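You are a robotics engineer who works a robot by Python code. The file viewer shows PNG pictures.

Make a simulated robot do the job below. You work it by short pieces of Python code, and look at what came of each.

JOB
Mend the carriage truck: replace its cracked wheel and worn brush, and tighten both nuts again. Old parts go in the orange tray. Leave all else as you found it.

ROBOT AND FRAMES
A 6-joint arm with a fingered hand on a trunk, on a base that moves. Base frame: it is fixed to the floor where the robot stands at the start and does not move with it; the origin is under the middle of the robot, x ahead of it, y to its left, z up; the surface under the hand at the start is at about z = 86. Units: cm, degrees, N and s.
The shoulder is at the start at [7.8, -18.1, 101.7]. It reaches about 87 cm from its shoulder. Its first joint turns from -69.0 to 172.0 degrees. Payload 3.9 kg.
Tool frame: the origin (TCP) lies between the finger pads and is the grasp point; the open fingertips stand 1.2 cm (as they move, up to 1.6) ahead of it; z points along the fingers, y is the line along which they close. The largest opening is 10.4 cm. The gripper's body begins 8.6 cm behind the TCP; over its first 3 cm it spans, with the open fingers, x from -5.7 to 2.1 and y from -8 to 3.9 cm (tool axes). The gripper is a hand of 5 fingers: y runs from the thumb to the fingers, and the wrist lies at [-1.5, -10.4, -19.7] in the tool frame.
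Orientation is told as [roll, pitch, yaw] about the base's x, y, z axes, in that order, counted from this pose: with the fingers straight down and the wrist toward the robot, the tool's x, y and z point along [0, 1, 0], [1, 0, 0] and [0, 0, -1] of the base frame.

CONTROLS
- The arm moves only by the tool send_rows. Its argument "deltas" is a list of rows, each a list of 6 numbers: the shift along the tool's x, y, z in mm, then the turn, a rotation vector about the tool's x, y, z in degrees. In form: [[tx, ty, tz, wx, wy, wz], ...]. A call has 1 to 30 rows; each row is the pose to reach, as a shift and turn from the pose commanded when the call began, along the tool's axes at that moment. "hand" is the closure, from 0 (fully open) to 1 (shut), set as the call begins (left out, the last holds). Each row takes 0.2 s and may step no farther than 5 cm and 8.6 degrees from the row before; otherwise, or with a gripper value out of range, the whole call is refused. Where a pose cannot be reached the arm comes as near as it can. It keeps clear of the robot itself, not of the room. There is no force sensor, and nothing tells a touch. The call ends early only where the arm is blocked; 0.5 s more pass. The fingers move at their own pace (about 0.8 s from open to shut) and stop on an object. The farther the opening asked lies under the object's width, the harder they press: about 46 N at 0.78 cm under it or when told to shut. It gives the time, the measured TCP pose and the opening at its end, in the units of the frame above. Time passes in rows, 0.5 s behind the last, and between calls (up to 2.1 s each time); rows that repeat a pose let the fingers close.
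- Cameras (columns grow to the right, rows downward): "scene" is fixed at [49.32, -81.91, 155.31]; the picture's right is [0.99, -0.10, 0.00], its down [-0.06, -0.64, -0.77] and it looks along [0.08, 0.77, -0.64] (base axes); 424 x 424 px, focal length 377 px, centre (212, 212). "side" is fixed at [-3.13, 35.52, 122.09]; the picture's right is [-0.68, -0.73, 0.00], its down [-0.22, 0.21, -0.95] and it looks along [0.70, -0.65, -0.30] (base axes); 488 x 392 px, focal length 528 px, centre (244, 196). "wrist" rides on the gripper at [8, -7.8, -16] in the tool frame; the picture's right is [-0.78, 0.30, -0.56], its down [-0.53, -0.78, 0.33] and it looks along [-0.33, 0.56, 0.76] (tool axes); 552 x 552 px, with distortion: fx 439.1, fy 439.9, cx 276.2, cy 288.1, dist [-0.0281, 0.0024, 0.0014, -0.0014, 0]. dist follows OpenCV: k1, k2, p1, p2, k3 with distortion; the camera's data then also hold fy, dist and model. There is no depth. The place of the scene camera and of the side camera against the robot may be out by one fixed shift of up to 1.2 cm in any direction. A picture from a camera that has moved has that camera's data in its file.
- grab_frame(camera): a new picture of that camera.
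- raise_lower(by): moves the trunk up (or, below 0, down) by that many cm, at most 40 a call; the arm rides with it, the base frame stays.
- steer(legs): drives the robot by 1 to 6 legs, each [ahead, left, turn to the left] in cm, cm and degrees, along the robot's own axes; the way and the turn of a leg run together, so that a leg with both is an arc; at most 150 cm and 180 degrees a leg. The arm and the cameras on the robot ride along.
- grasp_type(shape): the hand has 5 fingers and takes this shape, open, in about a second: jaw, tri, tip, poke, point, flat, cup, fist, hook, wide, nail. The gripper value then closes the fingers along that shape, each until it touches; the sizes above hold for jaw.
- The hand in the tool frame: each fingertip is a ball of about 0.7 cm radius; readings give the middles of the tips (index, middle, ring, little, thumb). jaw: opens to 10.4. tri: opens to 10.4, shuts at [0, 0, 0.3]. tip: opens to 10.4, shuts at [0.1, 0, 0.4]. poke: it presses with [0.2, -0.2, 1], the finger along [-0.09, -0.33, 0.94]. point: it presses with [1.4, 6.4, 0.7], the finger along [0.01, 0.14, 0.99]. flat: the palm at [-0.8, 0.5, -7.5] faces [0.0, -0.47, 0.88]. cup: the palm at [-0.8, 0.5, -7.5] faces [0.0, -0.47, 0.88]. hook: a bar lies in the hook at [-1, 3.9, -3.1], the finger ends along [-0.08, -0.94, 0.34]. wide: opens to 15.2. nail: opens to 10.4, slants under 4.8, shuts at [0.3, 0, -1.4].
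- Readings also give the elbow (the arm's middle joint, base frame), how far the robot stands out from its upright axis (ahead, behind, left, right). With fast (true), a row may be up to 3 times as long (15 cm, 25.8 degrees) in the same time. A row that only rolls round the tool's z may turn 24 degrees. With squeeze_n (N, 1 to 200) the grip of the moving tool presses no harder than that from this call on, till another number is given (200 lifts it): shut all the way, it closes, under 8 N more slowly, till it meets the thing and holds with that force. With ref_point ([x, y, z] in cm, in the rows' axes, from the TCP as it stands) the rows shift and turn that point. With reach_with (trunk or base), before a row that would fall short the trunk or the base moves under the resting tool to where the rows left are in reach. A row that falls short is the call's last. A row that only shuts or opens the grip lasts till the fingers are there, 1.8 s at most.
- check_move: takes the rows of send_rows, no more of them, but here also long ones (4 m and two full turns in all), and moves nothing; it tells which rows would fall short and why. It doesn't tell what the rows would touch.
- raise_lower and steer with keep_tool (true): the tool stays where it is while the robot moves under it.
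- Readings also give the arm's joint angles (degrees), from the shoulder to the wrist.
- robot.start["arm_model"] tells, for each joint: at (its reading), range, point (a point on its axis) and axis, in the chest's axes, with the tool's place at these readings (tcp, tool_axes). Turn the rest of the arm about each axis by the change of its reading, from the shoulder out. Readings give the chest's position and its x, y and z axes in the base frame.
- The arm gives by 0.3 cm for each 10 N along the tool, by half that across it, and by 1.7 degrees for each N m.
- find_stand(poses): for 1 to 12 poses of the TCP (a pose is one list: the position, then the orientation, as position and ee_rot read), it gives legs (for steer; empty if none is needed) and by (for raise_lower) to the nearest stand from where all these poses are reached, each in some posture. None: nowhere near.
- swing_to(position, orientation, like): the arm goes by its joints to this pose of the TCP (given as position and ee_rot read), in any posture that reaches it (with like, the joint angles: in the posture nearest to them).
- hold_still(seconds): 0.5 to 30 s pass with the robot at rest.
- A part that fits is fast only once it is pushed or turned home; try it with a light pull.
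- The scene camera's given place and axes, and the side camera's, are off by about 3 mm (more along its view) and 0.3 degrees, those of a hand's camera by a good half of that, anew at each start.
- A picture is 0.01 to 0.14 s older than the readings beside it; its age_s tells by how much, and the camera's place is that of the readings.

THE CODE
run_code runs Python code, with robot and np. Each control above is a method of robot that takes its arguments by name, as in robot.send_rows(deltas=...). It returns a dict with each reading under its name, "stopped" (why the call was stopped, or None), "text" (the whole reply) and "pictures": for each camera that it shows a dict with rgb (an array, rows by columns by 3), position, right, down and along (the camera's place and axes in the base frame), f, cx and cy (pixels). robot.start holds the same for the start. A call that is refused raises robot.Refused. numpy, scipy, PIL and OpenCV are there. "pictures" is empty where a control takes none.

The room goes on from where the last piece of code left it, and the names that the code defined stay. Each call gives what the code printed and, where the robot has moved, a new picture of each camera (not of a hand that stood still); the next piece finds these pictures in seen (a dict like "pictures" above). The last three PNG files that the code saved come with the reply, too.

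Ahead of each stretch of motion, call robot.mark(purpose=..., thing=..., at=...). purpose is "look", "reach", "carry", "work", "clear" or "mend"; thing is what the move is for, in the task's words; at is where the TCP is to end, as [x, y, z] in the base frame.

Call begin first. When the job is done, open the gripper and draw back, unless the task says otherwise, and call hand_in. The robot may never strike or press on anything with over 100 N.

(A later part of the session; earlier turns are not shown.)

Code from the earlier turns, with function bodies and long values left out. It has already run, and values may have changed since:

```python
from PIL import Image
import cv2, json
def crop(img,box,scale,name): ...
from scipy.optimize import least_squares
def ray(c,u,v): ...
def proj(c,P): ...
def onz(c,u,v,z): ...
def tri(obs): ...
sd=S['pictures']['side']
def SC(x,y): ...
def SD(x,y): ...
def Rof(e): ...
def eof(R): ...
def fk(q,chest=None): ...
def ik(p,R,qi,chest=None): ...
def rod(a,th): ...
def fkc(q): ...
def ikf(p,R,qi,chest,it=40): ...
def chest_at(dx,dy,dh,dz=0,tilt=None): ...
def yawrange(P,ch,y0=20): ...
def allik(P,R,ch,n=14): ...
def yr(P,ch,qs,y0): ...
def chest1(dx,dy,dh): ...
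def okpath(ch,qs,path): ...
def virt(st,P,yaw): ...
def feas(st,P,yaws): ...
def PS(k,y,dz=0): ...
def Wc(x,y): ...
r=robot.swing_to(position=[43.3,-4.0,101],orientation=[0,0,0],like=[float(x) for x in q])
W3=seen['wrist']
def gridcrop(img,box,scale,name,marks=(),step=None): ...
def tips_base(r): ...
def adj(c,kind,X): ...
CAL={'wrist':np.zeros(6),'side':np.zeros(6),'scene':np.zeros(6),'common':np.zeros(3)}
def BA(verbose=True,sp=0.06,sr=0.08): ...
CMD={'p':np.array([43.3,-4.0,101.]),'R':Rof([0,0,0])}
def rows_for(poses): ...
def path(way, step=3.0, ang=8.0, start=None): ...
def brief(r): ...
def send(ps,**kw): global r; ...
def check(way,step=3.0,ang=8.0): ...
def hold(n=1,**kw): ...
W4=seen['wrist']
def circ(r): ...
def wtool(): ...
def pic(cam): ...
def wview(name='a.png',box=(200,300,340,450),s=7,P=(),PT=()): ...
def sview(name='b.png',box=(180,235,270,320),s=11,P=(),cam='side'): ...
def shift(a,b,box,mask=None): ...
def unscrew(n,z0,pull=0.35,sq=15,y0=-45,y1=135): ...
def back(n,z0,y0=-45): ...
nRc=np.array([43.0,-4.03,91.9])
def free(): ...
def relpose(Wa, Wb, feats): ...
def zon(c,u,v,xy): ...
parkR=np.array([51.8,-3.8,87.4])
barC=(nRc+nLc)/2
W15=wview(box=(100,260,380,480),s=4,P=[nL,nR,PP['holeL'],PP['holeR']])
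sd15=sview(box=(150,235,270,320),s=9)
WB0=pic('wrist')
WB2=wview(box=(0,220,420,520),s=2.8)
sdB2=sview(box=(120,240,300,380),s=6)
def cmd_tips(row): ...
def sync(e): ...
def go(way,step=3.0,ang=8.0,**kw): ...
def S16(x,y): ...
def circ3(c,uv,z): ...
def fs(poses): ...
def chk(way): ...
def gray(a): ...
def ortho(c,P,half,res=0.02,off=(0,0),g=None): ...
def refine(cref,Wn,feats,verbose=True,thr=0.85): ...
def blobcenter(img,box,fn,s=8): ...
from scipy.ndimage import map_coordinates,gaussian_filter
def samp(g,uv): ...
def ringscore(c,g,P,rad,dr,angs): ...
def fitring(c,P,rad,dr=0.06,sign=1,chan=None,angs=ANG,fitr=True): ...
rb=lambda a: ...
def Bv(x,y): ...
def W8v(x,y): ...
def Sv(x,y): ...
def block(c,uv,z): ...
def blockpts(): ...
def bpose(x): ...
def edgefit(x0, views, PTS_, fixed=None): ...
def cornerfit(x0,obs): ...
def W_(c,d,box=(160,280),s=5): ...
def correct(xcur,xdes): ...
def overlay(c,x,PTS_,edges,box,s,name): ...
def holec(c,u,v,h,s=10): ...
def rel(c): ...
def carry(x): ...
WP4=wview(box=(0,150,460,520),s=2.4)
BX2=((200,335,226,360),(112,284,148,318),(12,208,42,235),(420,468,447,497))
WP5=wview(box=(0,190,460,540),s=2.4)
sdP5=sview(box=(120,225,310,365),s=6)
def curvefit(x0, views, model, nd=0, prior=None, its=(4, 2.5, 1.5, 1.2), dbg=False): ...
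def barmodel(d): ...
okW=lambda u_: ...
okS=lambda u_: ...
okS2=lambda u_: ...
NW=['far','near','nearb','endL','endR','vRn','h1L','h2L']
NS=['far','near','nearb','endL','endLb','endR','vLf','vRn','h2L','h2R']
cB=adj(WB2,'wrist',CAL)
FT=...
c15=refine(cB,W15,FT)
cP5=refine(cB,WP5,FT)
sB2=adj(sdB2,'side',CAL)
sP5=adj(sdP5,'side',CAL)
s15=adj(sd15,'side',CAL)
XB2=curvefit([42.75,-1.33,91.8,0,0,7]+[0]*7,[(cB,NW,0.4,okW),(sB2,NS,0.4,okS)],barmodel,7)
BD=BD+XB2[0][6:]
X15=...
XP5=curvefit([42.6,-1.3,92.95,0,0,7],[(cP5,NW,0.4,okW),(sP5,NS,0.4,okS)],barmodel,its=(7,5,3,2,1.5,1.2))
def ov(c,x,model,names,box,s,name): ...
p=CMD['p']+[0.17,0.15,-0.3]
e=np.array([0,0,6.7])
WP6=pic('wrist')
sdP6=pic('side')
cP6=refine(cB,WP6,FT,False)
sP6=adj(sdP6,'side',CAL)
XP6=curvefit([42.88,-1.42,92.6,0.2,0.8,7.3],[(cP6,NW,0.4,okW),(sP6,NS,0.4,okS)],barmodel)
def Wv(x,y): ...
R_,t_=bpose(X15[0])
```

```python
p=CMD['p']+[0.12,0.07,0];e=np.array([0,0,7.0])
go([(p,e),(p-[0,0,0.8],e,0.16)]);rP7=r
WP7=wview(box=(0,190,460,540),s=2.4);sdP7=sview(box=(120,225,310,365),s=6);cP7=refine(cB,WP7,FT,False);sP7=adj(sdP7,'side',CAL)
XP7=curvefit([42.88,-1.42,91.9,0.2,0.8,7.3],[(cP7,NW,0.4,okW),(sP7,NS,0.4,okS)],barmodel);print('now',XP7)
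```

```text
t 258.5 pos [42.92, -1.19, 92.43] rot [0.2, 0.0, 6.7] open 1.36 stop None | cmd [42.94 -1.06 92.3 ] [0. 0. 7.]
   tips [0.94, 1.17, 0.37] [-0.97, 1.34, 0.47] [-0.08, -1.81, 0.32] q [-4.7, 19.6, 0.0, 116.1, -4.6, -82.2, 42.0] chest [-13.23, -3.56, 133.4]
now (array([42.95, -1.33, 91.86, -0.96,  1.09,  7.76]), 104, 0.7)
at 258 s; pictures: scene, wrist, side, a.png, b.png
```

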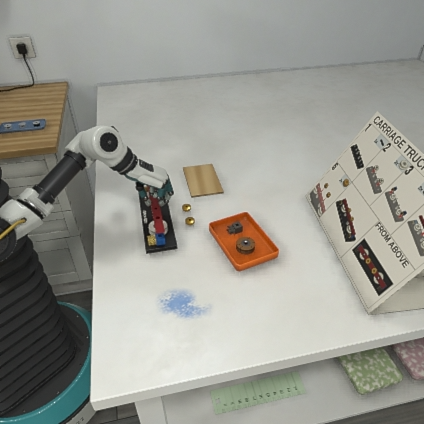

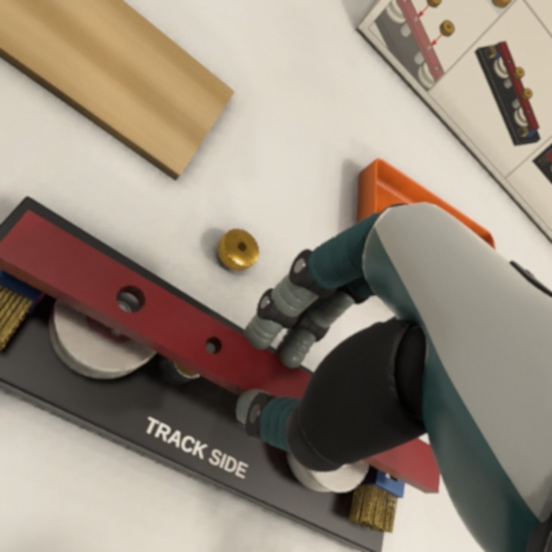

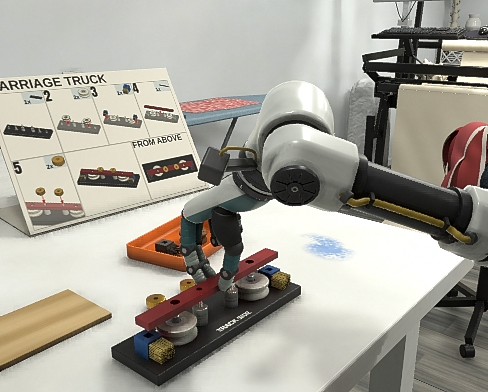

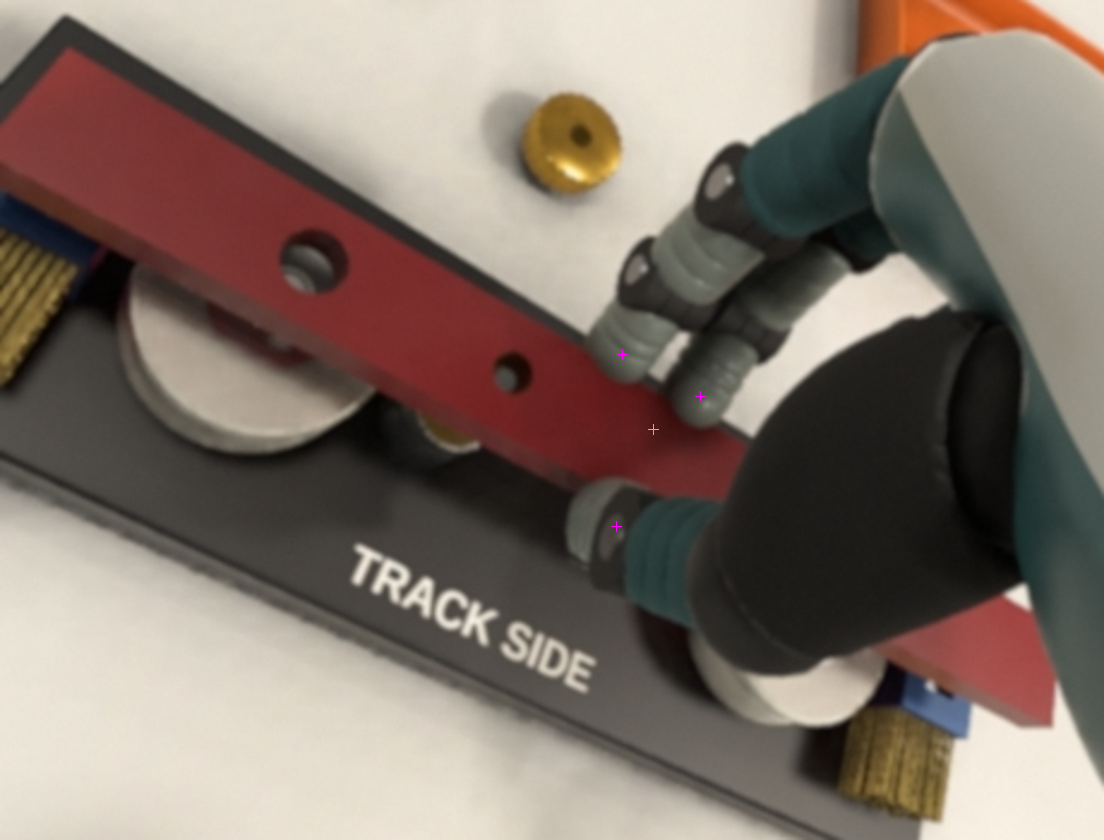

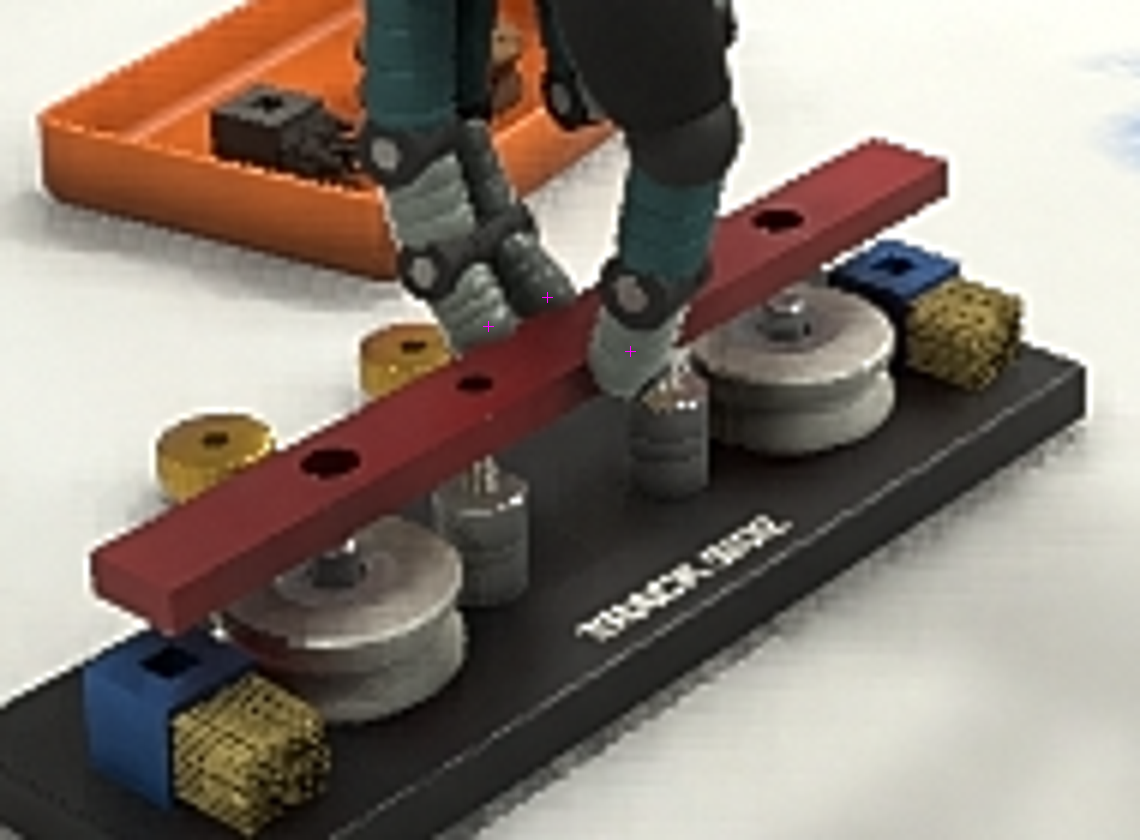

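```python
p=CMD['p']+[-0.06,-0.08,0];e=np.array([0,0,6.7])
go([(p-[0,0,0.3],e),([p[0],p[1],90.75],e,0.2)]);rP8=r
WP8=wview(box=(0,190,460,540),s=2.4);sdP8=sview(box=(120,225,310,365),s=6);cP8=refine(cB,WP8,FT,False);sP8=adj(sdP8,'side',CAL)
XP8=curvefit([42.88,-1.42,90.45,0.2,0.8,7.3],[(cP8,['far','near','nearb','endL','h2L','endR'],0.4,okW),(sP8,NS,0.4,okS)],barmodel);print('now',XP8,'seated',X15)
```

```text
t 260.3 pos [42.82, -1.21, 90.89] rot [0.2, -0.1, 6.7] open 1.37 stop None | cmd [42.88 -1.14 90.75] [0.  0.  6.7]
   tips [0.94, 1.17, 0.37] [-0.97, 1.34, 0.47] [-0.08, -1.81, 0.32] q [-5.7, 18.8, 0.0, 114.2, -5.5, -79.3, 42.3] chest [-13.25, -3.54, 133.41]
now (array([42.85, -1.44, 90.41,  0.33,  0.72,  8.07]), 97, 0.81) seated (array([42.86, -1.41, 90.4 ,  0.37,  0.73,  7.34]), 94, 0.81)
at 260 s; pictures: scene, wrist, side, a.png, b.png
```

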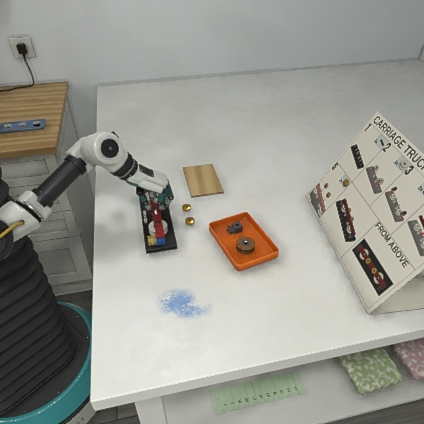

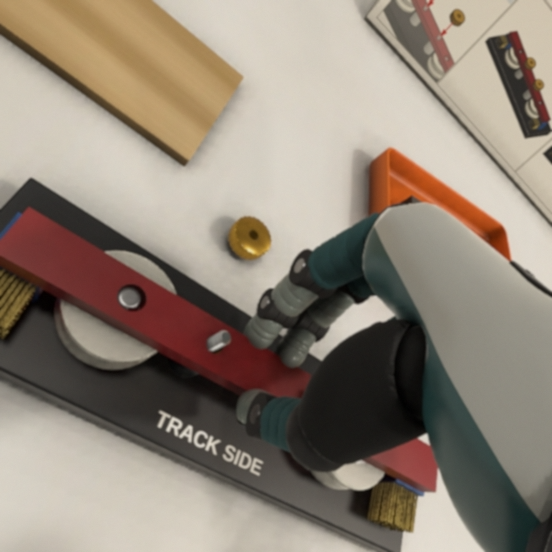

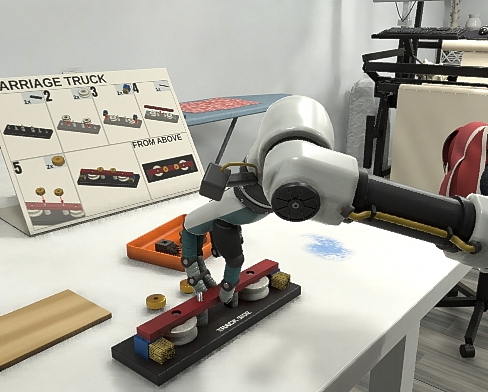

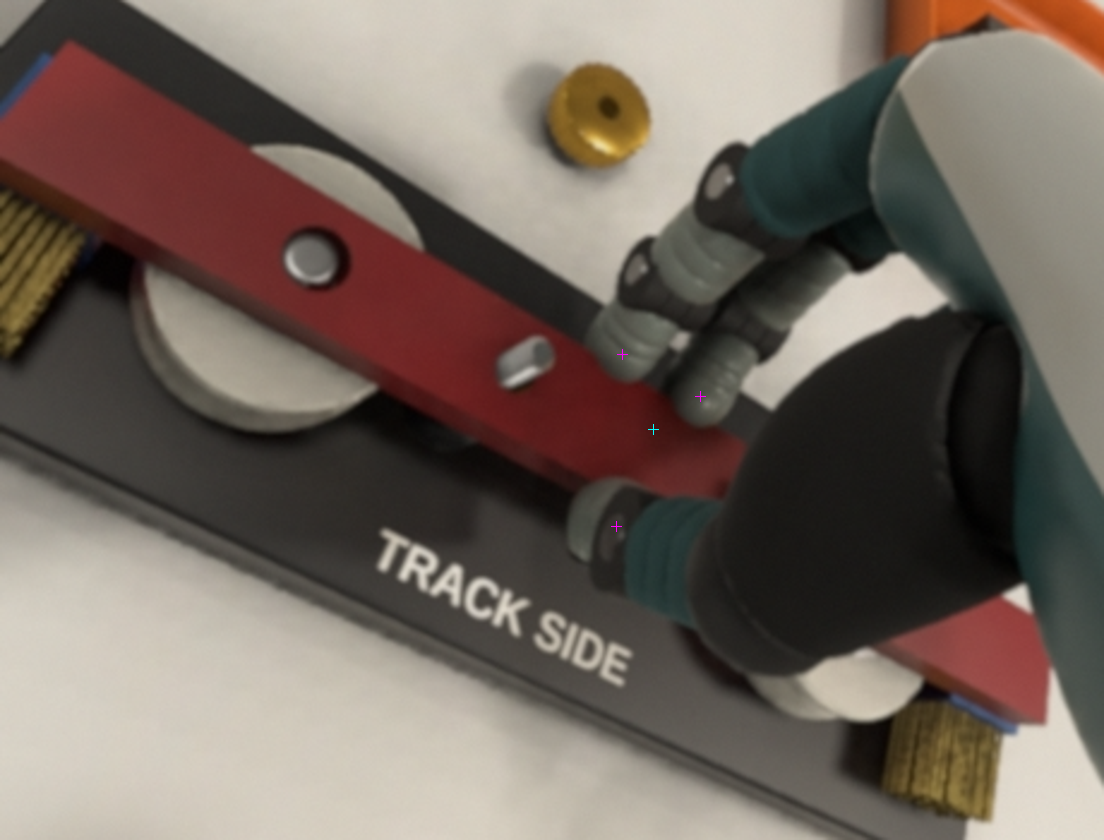

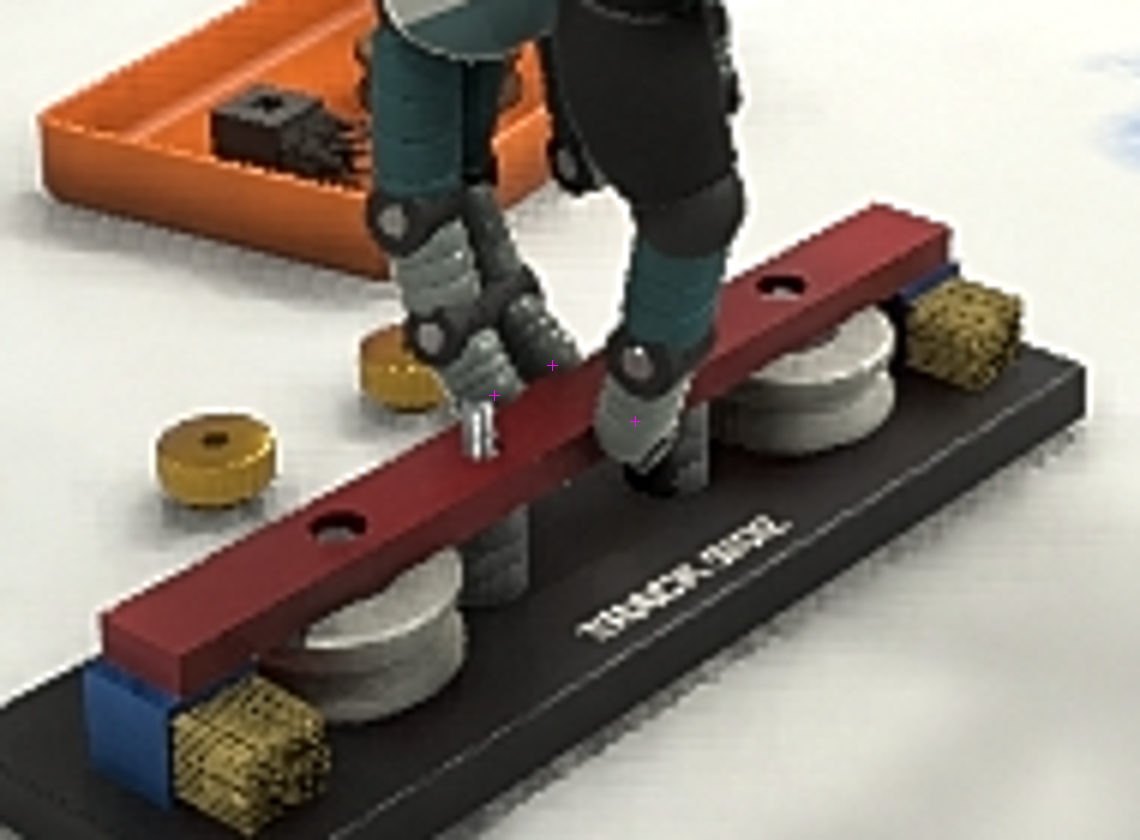

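```python
go([(CMD['p'],[0,0,5.9])])
robot.mark(purpose='clear',thing='bar',at=list(CMD['p']+[0,0,3]))
hold(1,hand=0.63)
robot.mark(purpose='reach',thing='right nut',at=[parkR[0],parkR[1],87.35])
p=CMD['p'].copy()
go([(p+[0,0,2.6],7,1.3),([46,-2.2,93.8],25),([parkR[0],parkR[1],91.5],48),([parkR[0],parkR[1],89.6],50)])
W24=wview(box=(160,290,340,460),s=6);sd24=sview(box=(120,225,310,365),s=6);r24=r
cw=adj(W24,'wrist',CAL);cs=adj(sd24,'side',CAL)
X24=curvefit([42.88,-1.42,90.45,0.2,0.8,7.3],[(cs,NS,0.4,okS)],barmodel,prior=np.array([.1,.1,.01,.1,.1,3]));X15s=curvefit([42.88,-1.42,90.45,0.2,0.8,7.3],[(s15,NS,0.4,okS)],barmodel,prior=np.array([.1,.1,.01,.1,.1,3]));print(X24,X15s)
```

```text
t 260.8 pos [42.82, -1.18, 90.91] rot [0.1, -0.2, 6.1] open 1.3 stop None | cmd [42.88 -1.14 90.75] [0.  0.  5.9]
   tips [0.8, 1.18, 0.43] [-0.97, 1.34, 0.47] [-0.08, -1.81, 0.32] q [-5.5, 18.3, 0.0, 114.0, -6.2, -79.5, 42.5] chest [-13.04, -3.49, 133.46]
t 262.3 pos [42.86, -0.94, 90.72] rot [0.2, -0.1, 6.1] open 3.69 stop None | cmd [42.88 -1.14 90.75] [0.  0.  5.9]
   tips [0.77, 2.65, 0.46] [-0.89, 2.66, 0.32] [-0.06, -2.7, 0.37] q [-5.6, 18.2, 0.0, 113.9, -6.3, -79.4, 42.6] chest [-13.0, -3.51, 133.45]
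t 264.7 pos [51.85, -3.8, 89.49] rot [0.3, 0.1, 50.2] open 3.69 stop None | cmd [51.8 -3.8 89.6] [ 0.  0. 50.]
   tips [0.77, 2.65, 0.46] [-0.89, 2.66, 0.32] [-0.06, -2.7, 0.37] q [-0.8, 44.3, 0.0, 96.8, 46.6, -57.2, -3.3] chest [-13.07, -3.5, 133.46]
(array([42.77, -1.49, 90.45,  0.27,  0.81,  8.08]), 60, 0.5) (array([42.77, -1.42, 90.45,  0.32,  0.8 ,  7.57]), 61, 0.58)
at 265 s; pictures: scene, wrist, side, a.png, b.png
```

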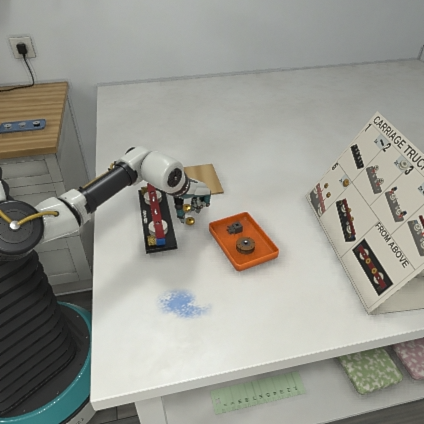

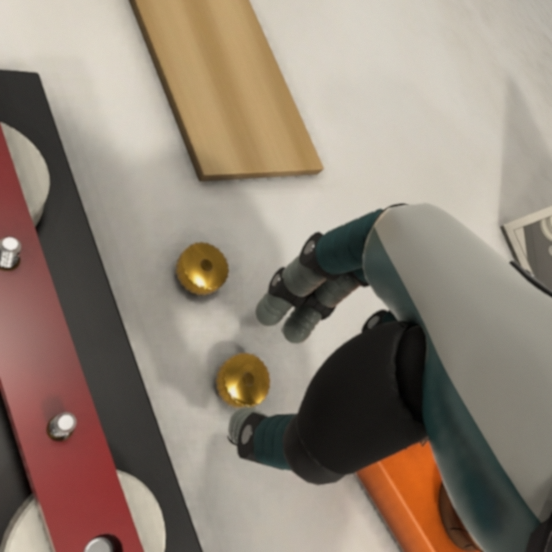

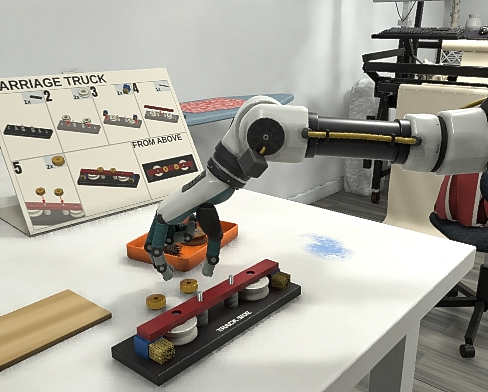

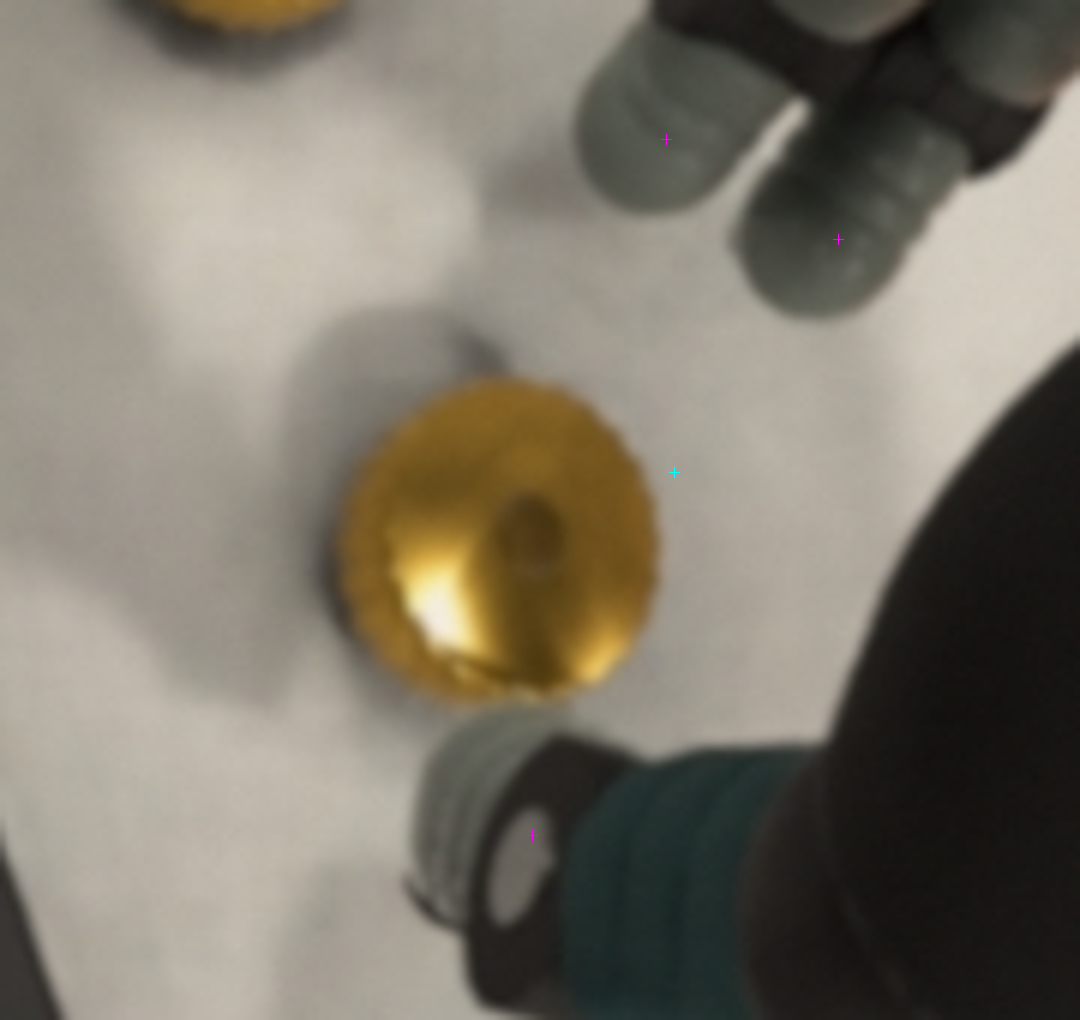

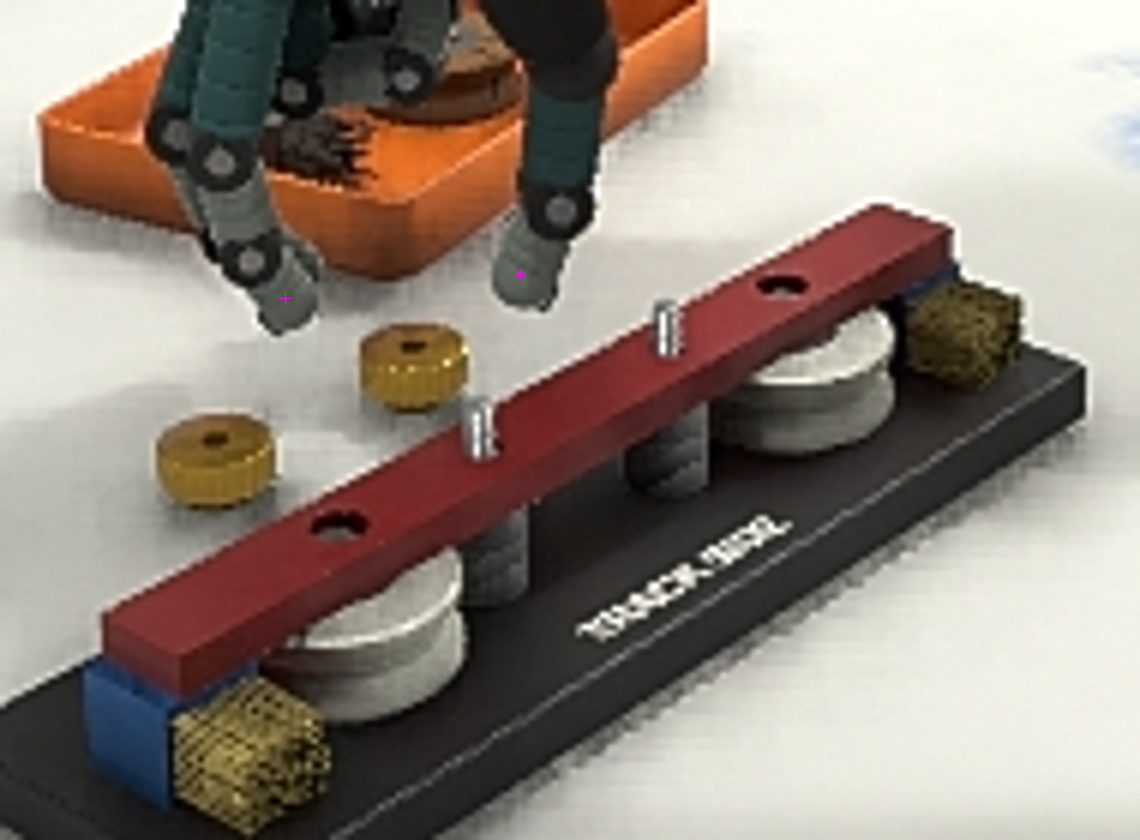

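```python
Pn,e_=tri([(cw,160+530/6,290+537/6),(cs,120+413/6,225+346/6)]);print(Pn,e_,onz(cw,160+530/6,290+537/6,87.45))
Pw=onz(cw,160+530/6,290+537/6,87.45)-(np.array(r['position'])-CMD['p'])*0.5
g=np.array([Pw[0],Pw[1],87.33]);print(g)
go([(g,50)],step=0.8)
hold(1,hand=1.0,squeeze_n=12);circ(r);WR0=pic('wrist')
robot.mark(purpose='carry',thing='right nut',at=[nRc[0],nRc[1],92.2])
go([(g+[0,0,2],50,0.8),(g+[-1.5,0,6.2],50),([nRc[0]+0.8,nRc[1],94.0],47),([nRc[0],nRc[1],93.3],45,0.6)]);circ(r);rR1=r
WR1=wview(box=(160,290,340,460),s=6);sdR1=sview(box=(195,235,270,305),s=14)
```

```text
[51.98 -4.07 87.24] [0.05, 0.05] [51.9  -4.05 87.45]
[51.87 -4.05 87.33]
t 265.7 pos [51.86, -3.93, 87.24] rot [0.3, 0.1, 50.0] open 3.69 stop None | cmd [51.87 -4.05 87.33] [ 0.  0. 50.]
   tips [0.77, 2.65, 0.46] [-0.89, 2.66, 0.32] [-0.06, -2.7, 0.37] q [-0.3, 41.8, 0.0, 93.3, 45.8, -55.4, -6.4] chest [-13.06, -3.51, 133.46]
t 266.8 pos [51.85, -3.96, 87.21] rot [0.3, 0.2, 50.0] open 1.8 stop None | cmd [51.87 -4.05 87.33] [ 0.  0. 50.]
   tips [0.97, 1.6, 0.41] [-0.88, 1.48, 0.43] [-0.05, -1.82, 0.22] q [-0.4, 41.8, 0.0, 93.3, 45.7, -55.4, -6.4] chest [-13.05, -3.52, 133.45]
   circle tool [ 0.15 -0.02] r 1.81 world [51.73 -3.88 86.86]
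t 269.9 pos [43.06, -4.07, 93.39] rot [0.5, -0.1, 45.2] open 1.54 stop None | cmd [43.   -4.03 93.3 ] [ 0.  0. 45.]
   tips [0.96, 1.43, 0.48] [-0.92, 1.57, 0.38] [-0.04, -1.72, 0.34] q [-21.8, 56.0, 0.0, 120.2, 34.1, -52.7, 28.1] chest [-13.06, -3.5, 133.4]
   circle tool [-0.09  0.03] r 1.75 world [43.14 -4.11 92.99]
at 270 s; pictures: scene, wrist, side, a.png, b.png
```

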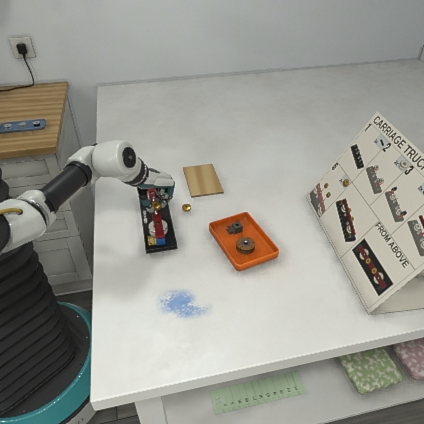

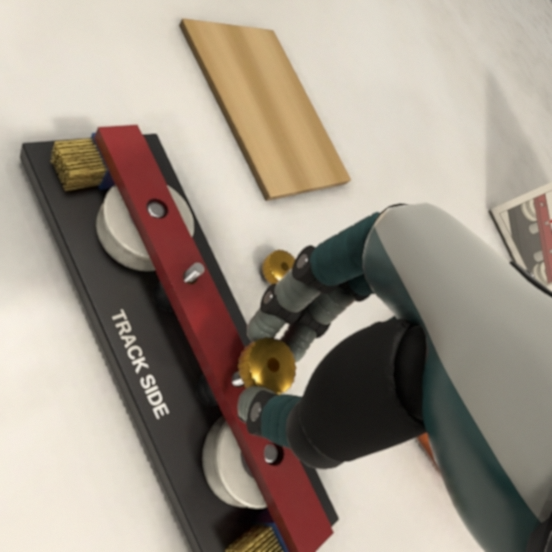

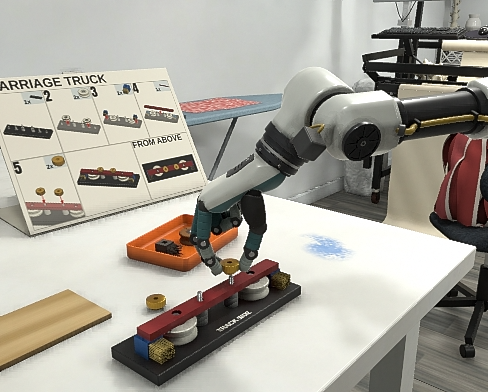

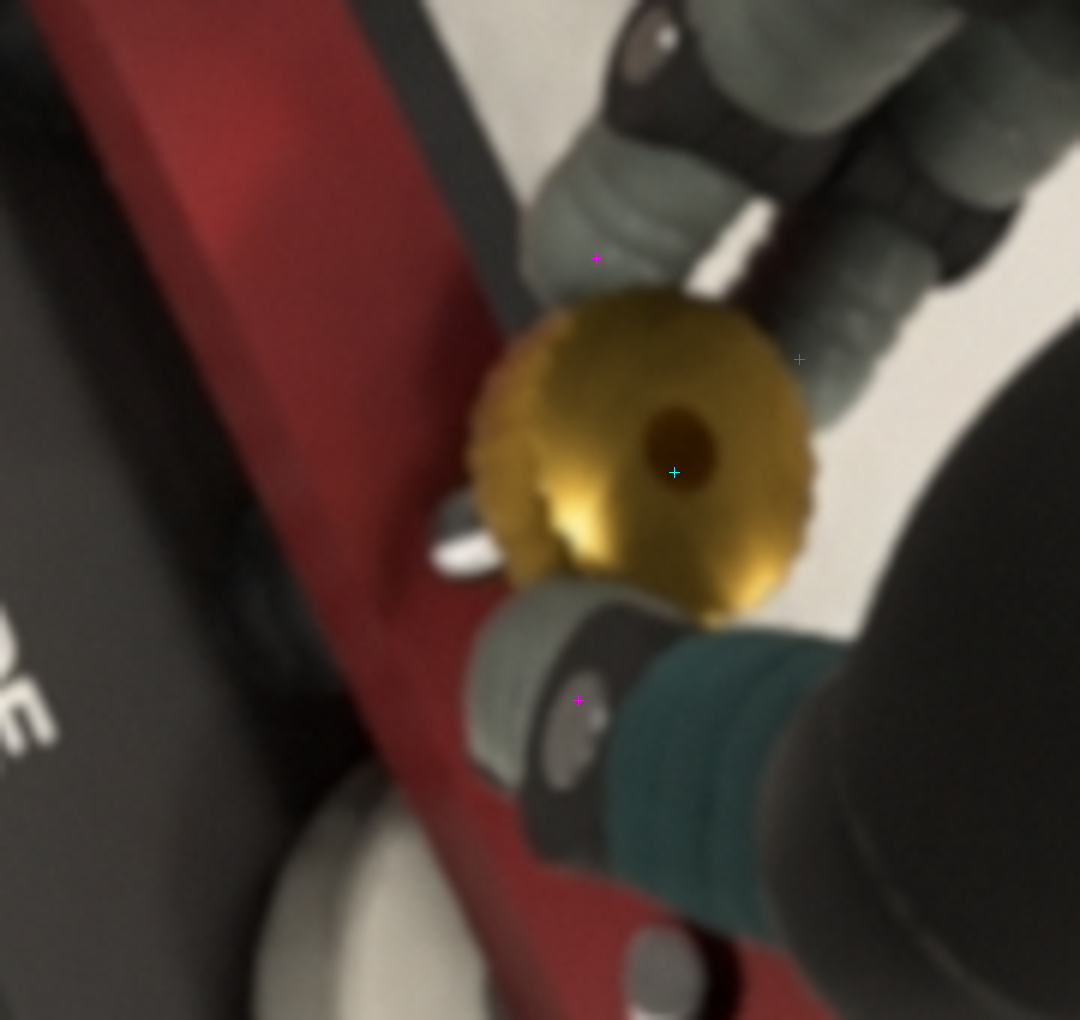

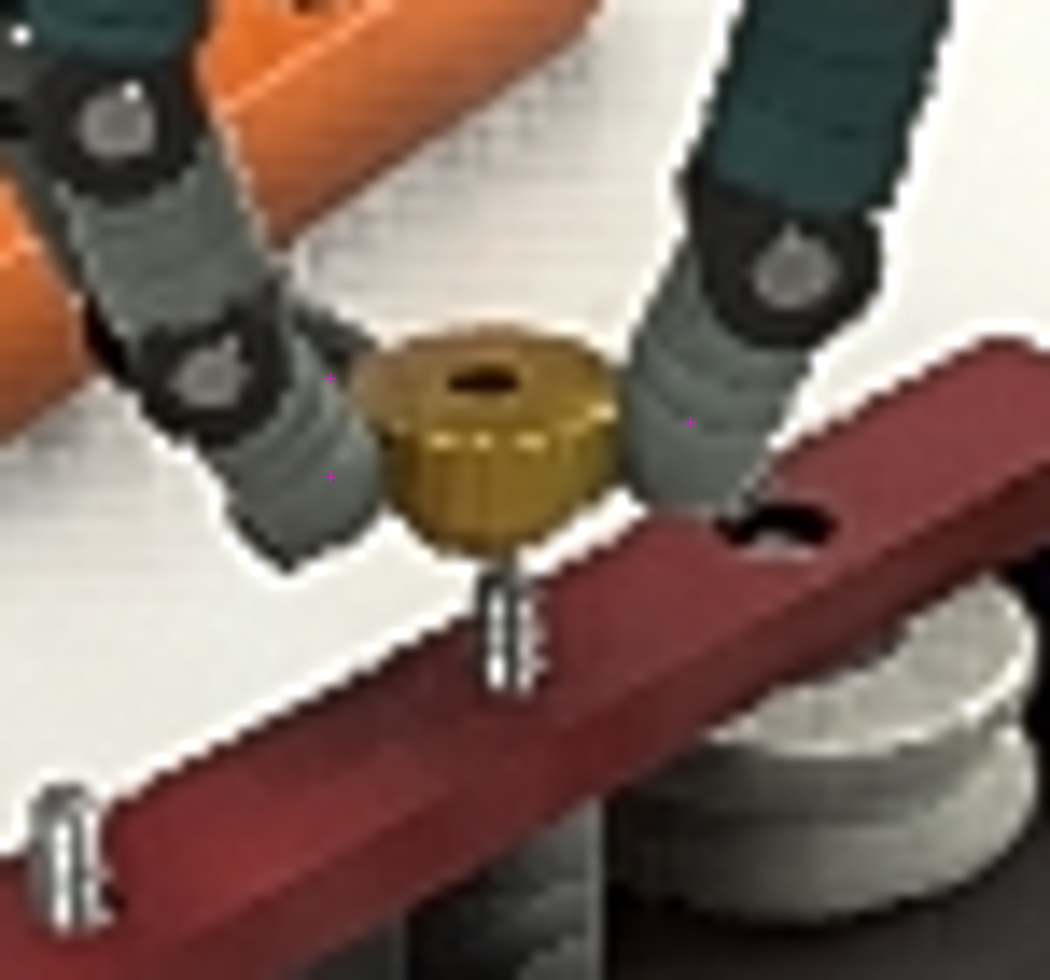

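```python
FT2=FT[:4]+FT[5:7]+[tuple(onz(cB,27,182,87.35))+(0.5,)]
FT2+=[tuple(onz(cB,180,430,87.35))+(0.8,),tuple(onz(cB,215,450,87.35))+(0.8,)]
cR1=refine(cB,WR1,FT2);sR1=adj(sdR1,'side',CAL)
c3=refine(cB,W3,FT2,False);c4=refine(cB,W4,FT2,False);c24=refine(cB,W24,FT2,False)
s0_=adj(sd,'side',CAL)
hs=holec(s0_,230.8,273.2,5);hsL=holec(s0_,199.4,289.2,5);print(hs,hsL)
print('orig nutR',tri([(c3,735/4,300+407/4),(s0_,)+hs]),tri([(c4,200+252/6,270+666/6),(s0_,)+hs]))
print('orig nutL',tri([(c3,368/4,300+272/4),(s0_,)+hsL]),tri([(c4,818/6,390+302/6),(s0_,)+hsL]))
hw=holec(cR1,273.3,364.8,11);hn=holec(sR1,229.5,262.3,5);print(hw,hn)
Pn,e_=tri([(cR1,)+hw,(sR1,)+hn]);print('nut now',Pn,e_)
gridcrop(WR1['rgb'],(170,250,290,400),7,'a.png',[tuple(proj(cR1,p_)[0]) for p_ in([42.57,1.44,91.45],[42.57,1.44,90.4],[43.25,-4.16,90.4],[43.25,-4.16,91.45])]);
```

```text
match [(1.0, [0.06, 0.2]), (0.99, [0.06, 0.2]), (0.99, [0.06, 0.2]), (0.97, [0.16, -0.08]), (0.97, [0.22, -0.08]), (0.99, [0.04, 0.1]), (0.99, [0.06, 0.2]), (0.99, [0.06, 0.2])] 
  corr [ 0.14  0.4  -0.02  0.6  -0.39 -0.28] res [ 0.4 -0.1  0.   0.1 -0.3  0.3 -0.5 -1.4 -0.2 -0.1  2.1  0.   0.2 -0.  -0.1  0.1]
(np.float64(230.90177045177046), np.float64(273.20787545787545)) (np.float64(199.52980676328502), np.float64(289.3268115942029))
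orig nutR (array([43.15, -4.11, 91.86]), [0.06, 0.06]) (array([43.2 , -4.18, 91.79]), [0.06, 0.06])
orig nutL (array([42.44,  1.43, 91.86]), [0.03, 0.03]) (array([42.49,  1.39, 91.81]), [0.03, 0.03])
(np.float64(273.32510294583466), np.float64(365.1658536585366)) (np.float64(229.63665077473183), np.float64(262.2342669845054))
nut now [43.35 -4.15 93.31] [0.03, 0.03]
at 270 s; pictures: a.png
```

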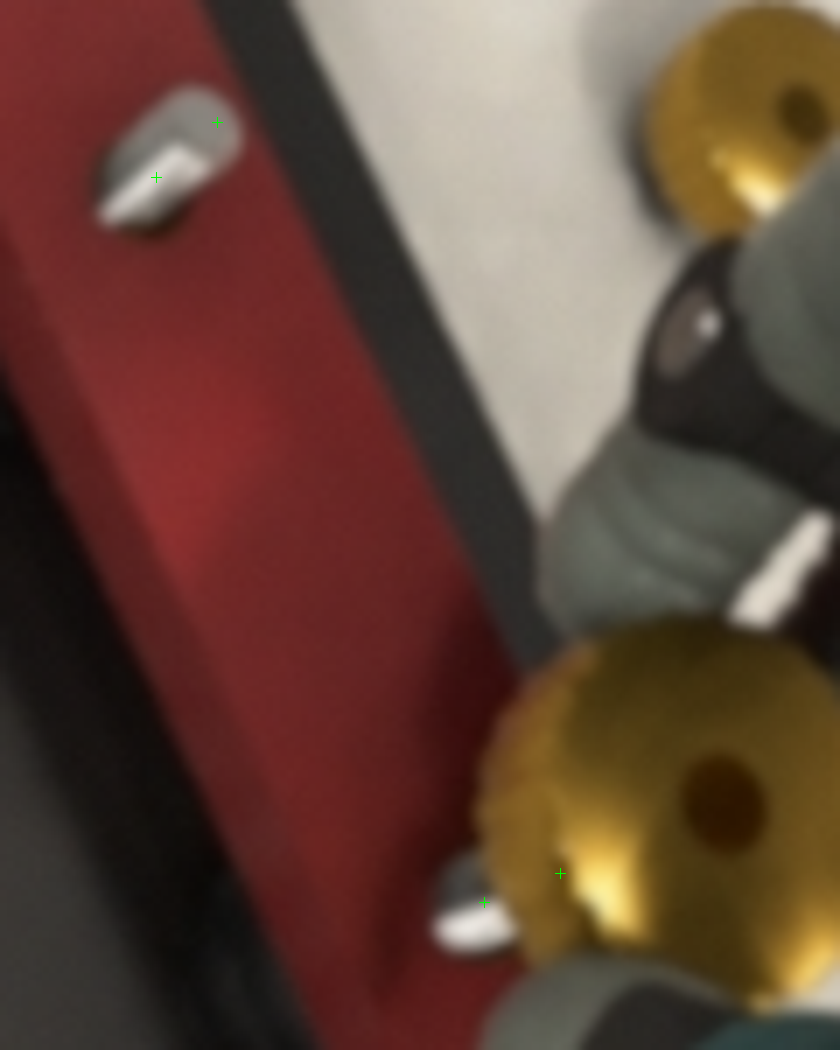

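```python
pn=CMD['p']+[-0.17,-0.01,0]
go([(pn-[0,0,0.2],45),(pn-[0,0,1.05],45,0.17)]);circ(r);rR2=r
WR2=wview(box=(160,290,340,460),s=6);sdR2=sview(box=(195,235,270,305),s=14)
print(holec(adj(sdR2,'side',CAL),230.7,269.8,5),holec(WR2,273.3,364.8,11))
```

```text
t 271.6 pos [42.89, -4.08, 92.09] rot [0.4, 0.1, 45.0] open 1.53 stop None | cmd [42.83 -4.04 92.25] [ 0.  0. 45.]
   tips [0.83, 1.6, 0.48] [-0.9, 1.45, 0.45] [-0.06, -1.66, 0.29] q [-21.1, 52.8, 0.0, 119.1, 33.1, -53.3, 25.6] chest [-13.04, -3.5, 133.4]
   circle tool [0.09 0.05] r 1.72 world [42.86 -3.98 91.68]
(np.float64(230.03017419206967), np.float64(266.4237107494843)) (np.float64(272.59374455272956), np.float64(365.1549362174154))
at 272 s; pictures: scene, wrist, side, a.png, b.png
```

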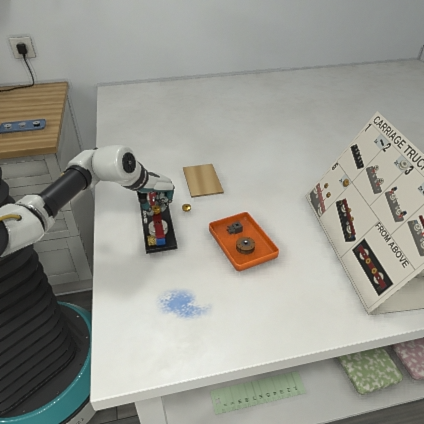

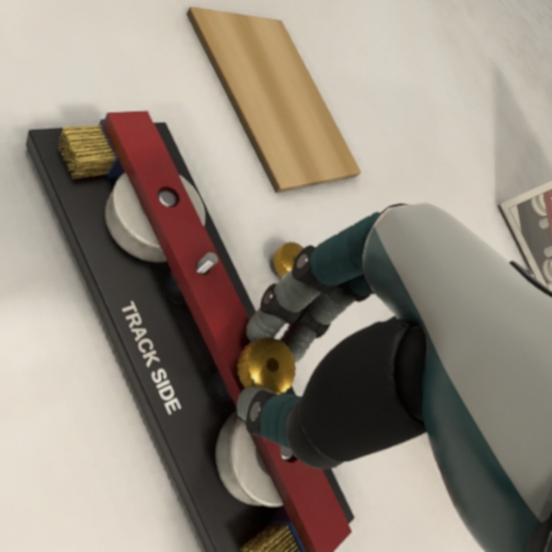

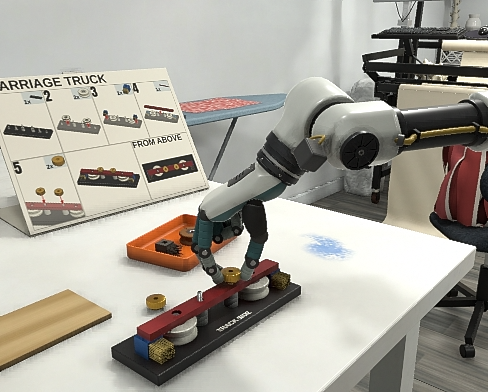

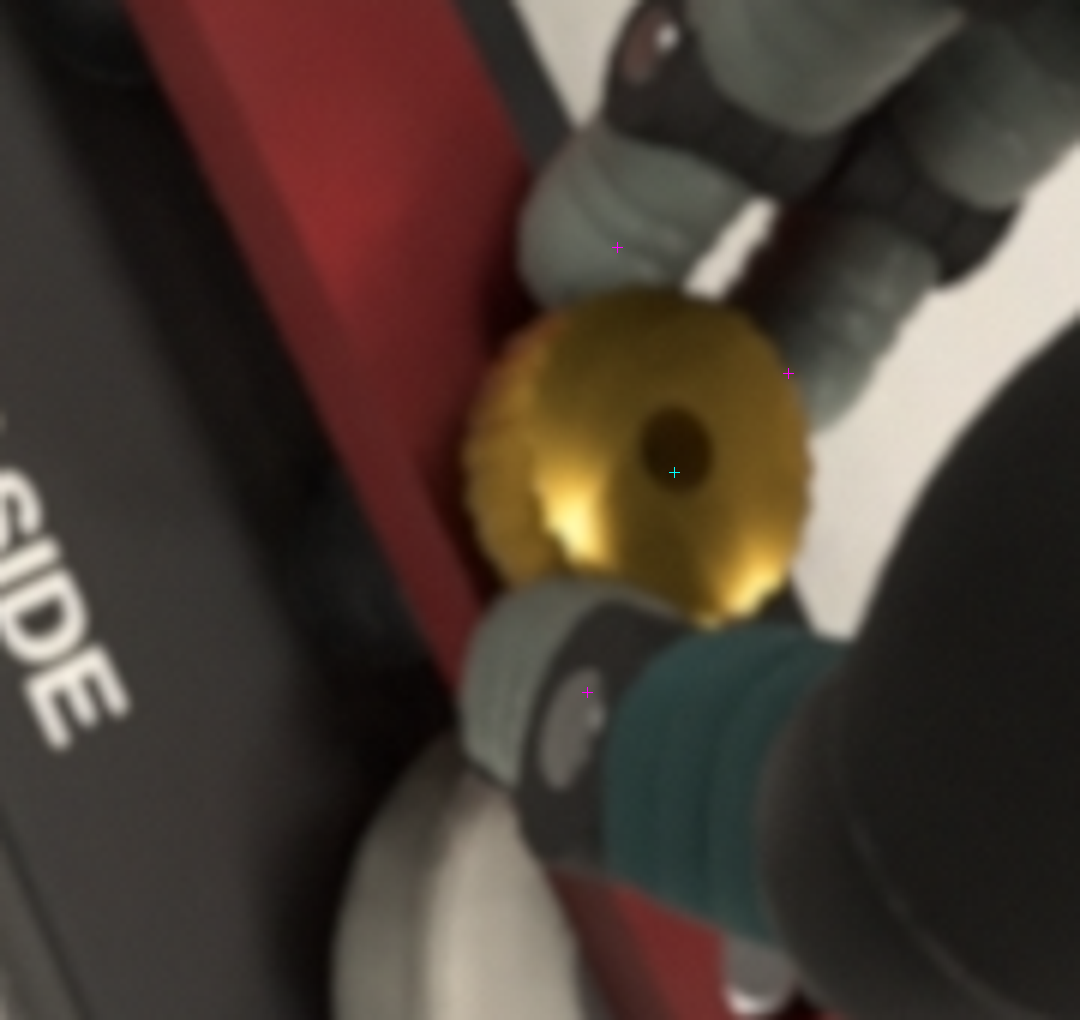

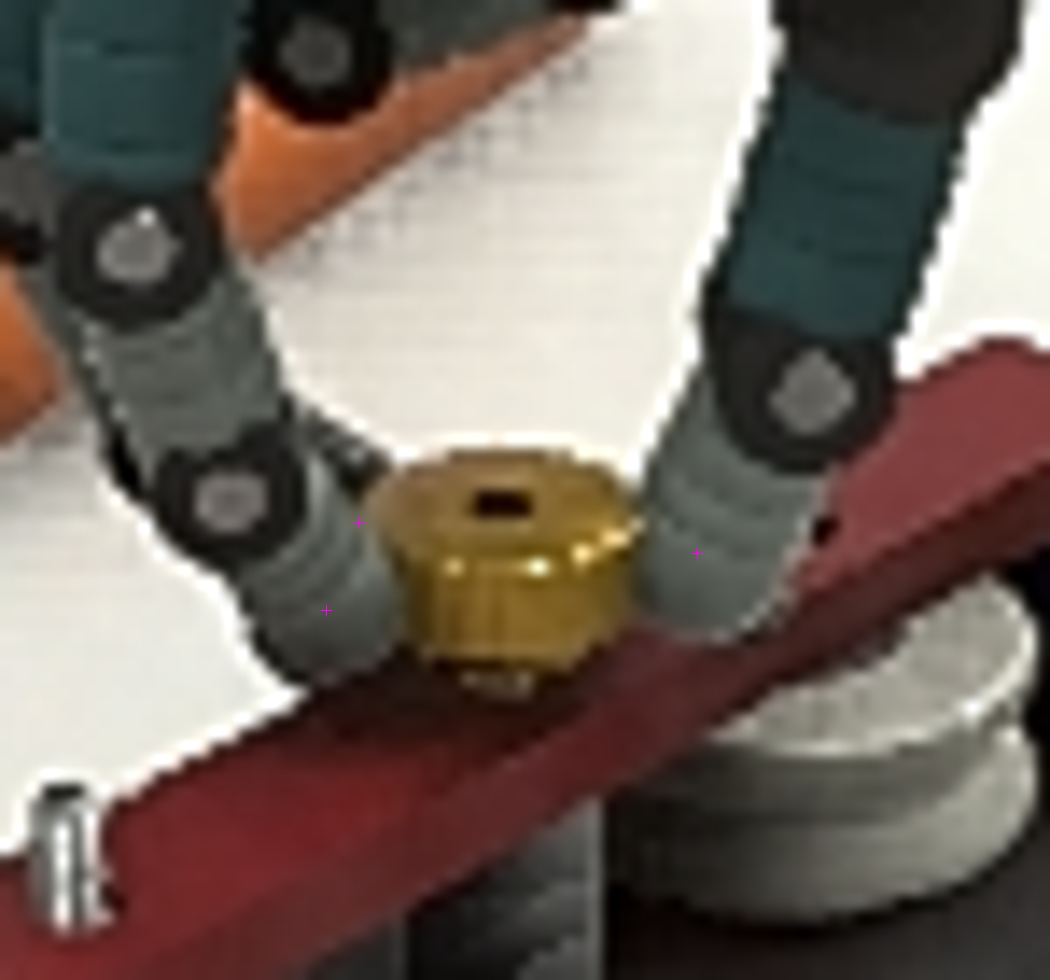

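```python
def screw(n,z0,y0=138,y1=-50,sq=15,press=0.12,grip=True,ang=8.3):
    p=np.array([n[0],n[1],z0]);ps=[(CMD['p'].copy(),CMD['e'].copy())] if grip else []
    ps+=path([(p-[0,0,press],y0-20),(p-[0,0,press+0.04],y1)],ang=ang)
    send(ps,hand=1.0,squeeze_n=sq);circ(r)
def fwd(n,z0,y=138,opening=True):
    p=np.array([n[0],n[1],z0]);ps=[]
    if opening: ps=[(CMD['p'].copy(),CMD['e'].copy()),(p,CMD['e'].copy())]
    ps+=path([(p,y)],ang=15,start=(p,CMD['e']))
    send(ps,hand=0.63)
robot.mark(purpose='work',thing='right nut',at=[nRc[0],nRc[1],91.85])
nR2=np.array([42.96,-4.03,0]);SEAM=[]
screw(nR2,92.15,y0=45,grip=False);SEAM.append(pic('wrist'))
fwd(nR2,92.08);screw(nR2,92.08);SEAM.append(pic('wrist'))
fwd(nR2,92.03,45)
sdR3=sview(box=(195,235,270,305),s=14);print(holec(adj(sdR3,'side',CAL),230.8,271.5,4),'tight was',hs)
def strip(L,name='a.png',box=(230,332,306,404),s=5):
    ims=[gridcrop(w['rgb'],box,s,name) for w in L]
    while len(ims)>3 and len(ims)%3: ims.append(ims[0]*0)
    Image.fromarray(np.vstack([np.hstack(ims[i:i+3]) for i in range(0,len(ims),3)])).save(name)
strip(SEAM)
```

```text
t 274.5 pos [42.85, -4.05, 92.1] rot [0.0, 0.0, -50.1] open 1.63 stop None | cmd [42.96 -4.03 91.99] [  0.   0. -50.]
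   tips [0.91, 1.53, 0.46] [-0.92, 1.47, 0.41] [-0.04, -1.84, 0.32] q [7.8, 9.3, 0.0, 100.7, -29.2, -107.1, 82.1] chest [-13.08, -3.43, 133.42]
   circle tool [ 0.05 -0.05] r 1.8 world [42.86 -3.99 91.7 ]
t 279.6 pos [42.8, -4.06, 92.07] rot [-0.1, -0.3, 138.1] open 3.78 stop None | cmd [42.96 -4.03 92.08] [  0.   0. 138.]
   tips [0.91, 2.66, 0.43] [-0.8, 2.72, 0.38] [-0.01, -2.71, 0.24] q [14.0, 43.8, 0.0, 88.6, 81.7, -104.0, -87.5] chest [-12.89, -3.46, 133.55]
t 286.0 pos [42.99, -4.03, 92.01] rot [0.0, 0.1, -50.1] open 1.51 stop None | cmd [42.96 -4.03 91.92] [  0.   0. -50.]
   tips [0.95, 1.33, 0.4] [-0.9, 1.39, 0.4] [-0.01, -1.79, 0.22] q [7.6, 9.4, 0.0, 100.8, -29.1, -106.9, 82.2] chest [-13.16, -3.43, 133.45]
   circle tool [-0.02 -0.08] r 1.71 world [42.92 -3.98 91.67]
t 289.7 pos [43.04, -4.01, 92.09] rot [-0.2, 0.1, 44.9] open 3.97 stop None | cmd [42.96 -4.03 92.03] [ 0.  0. 45.]
   tips [0.98, 2.67, 0.39] [-0.91, 2.69, 0.37] [-0.01, -2.72, 0.31] q [-20.4, 51.4, 0.0, 118.7, 32.4, -54.2, 24.5] chest [-13.02, -3.52, 133.42]
(np.float64(230.95464015151515), np.float64(271.778125)) tight was (np.float64(230.90177045177046), np.float64(273.20787545787545))
at 290 s; pictures: scene, wrist, side, b.png, a.png
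```

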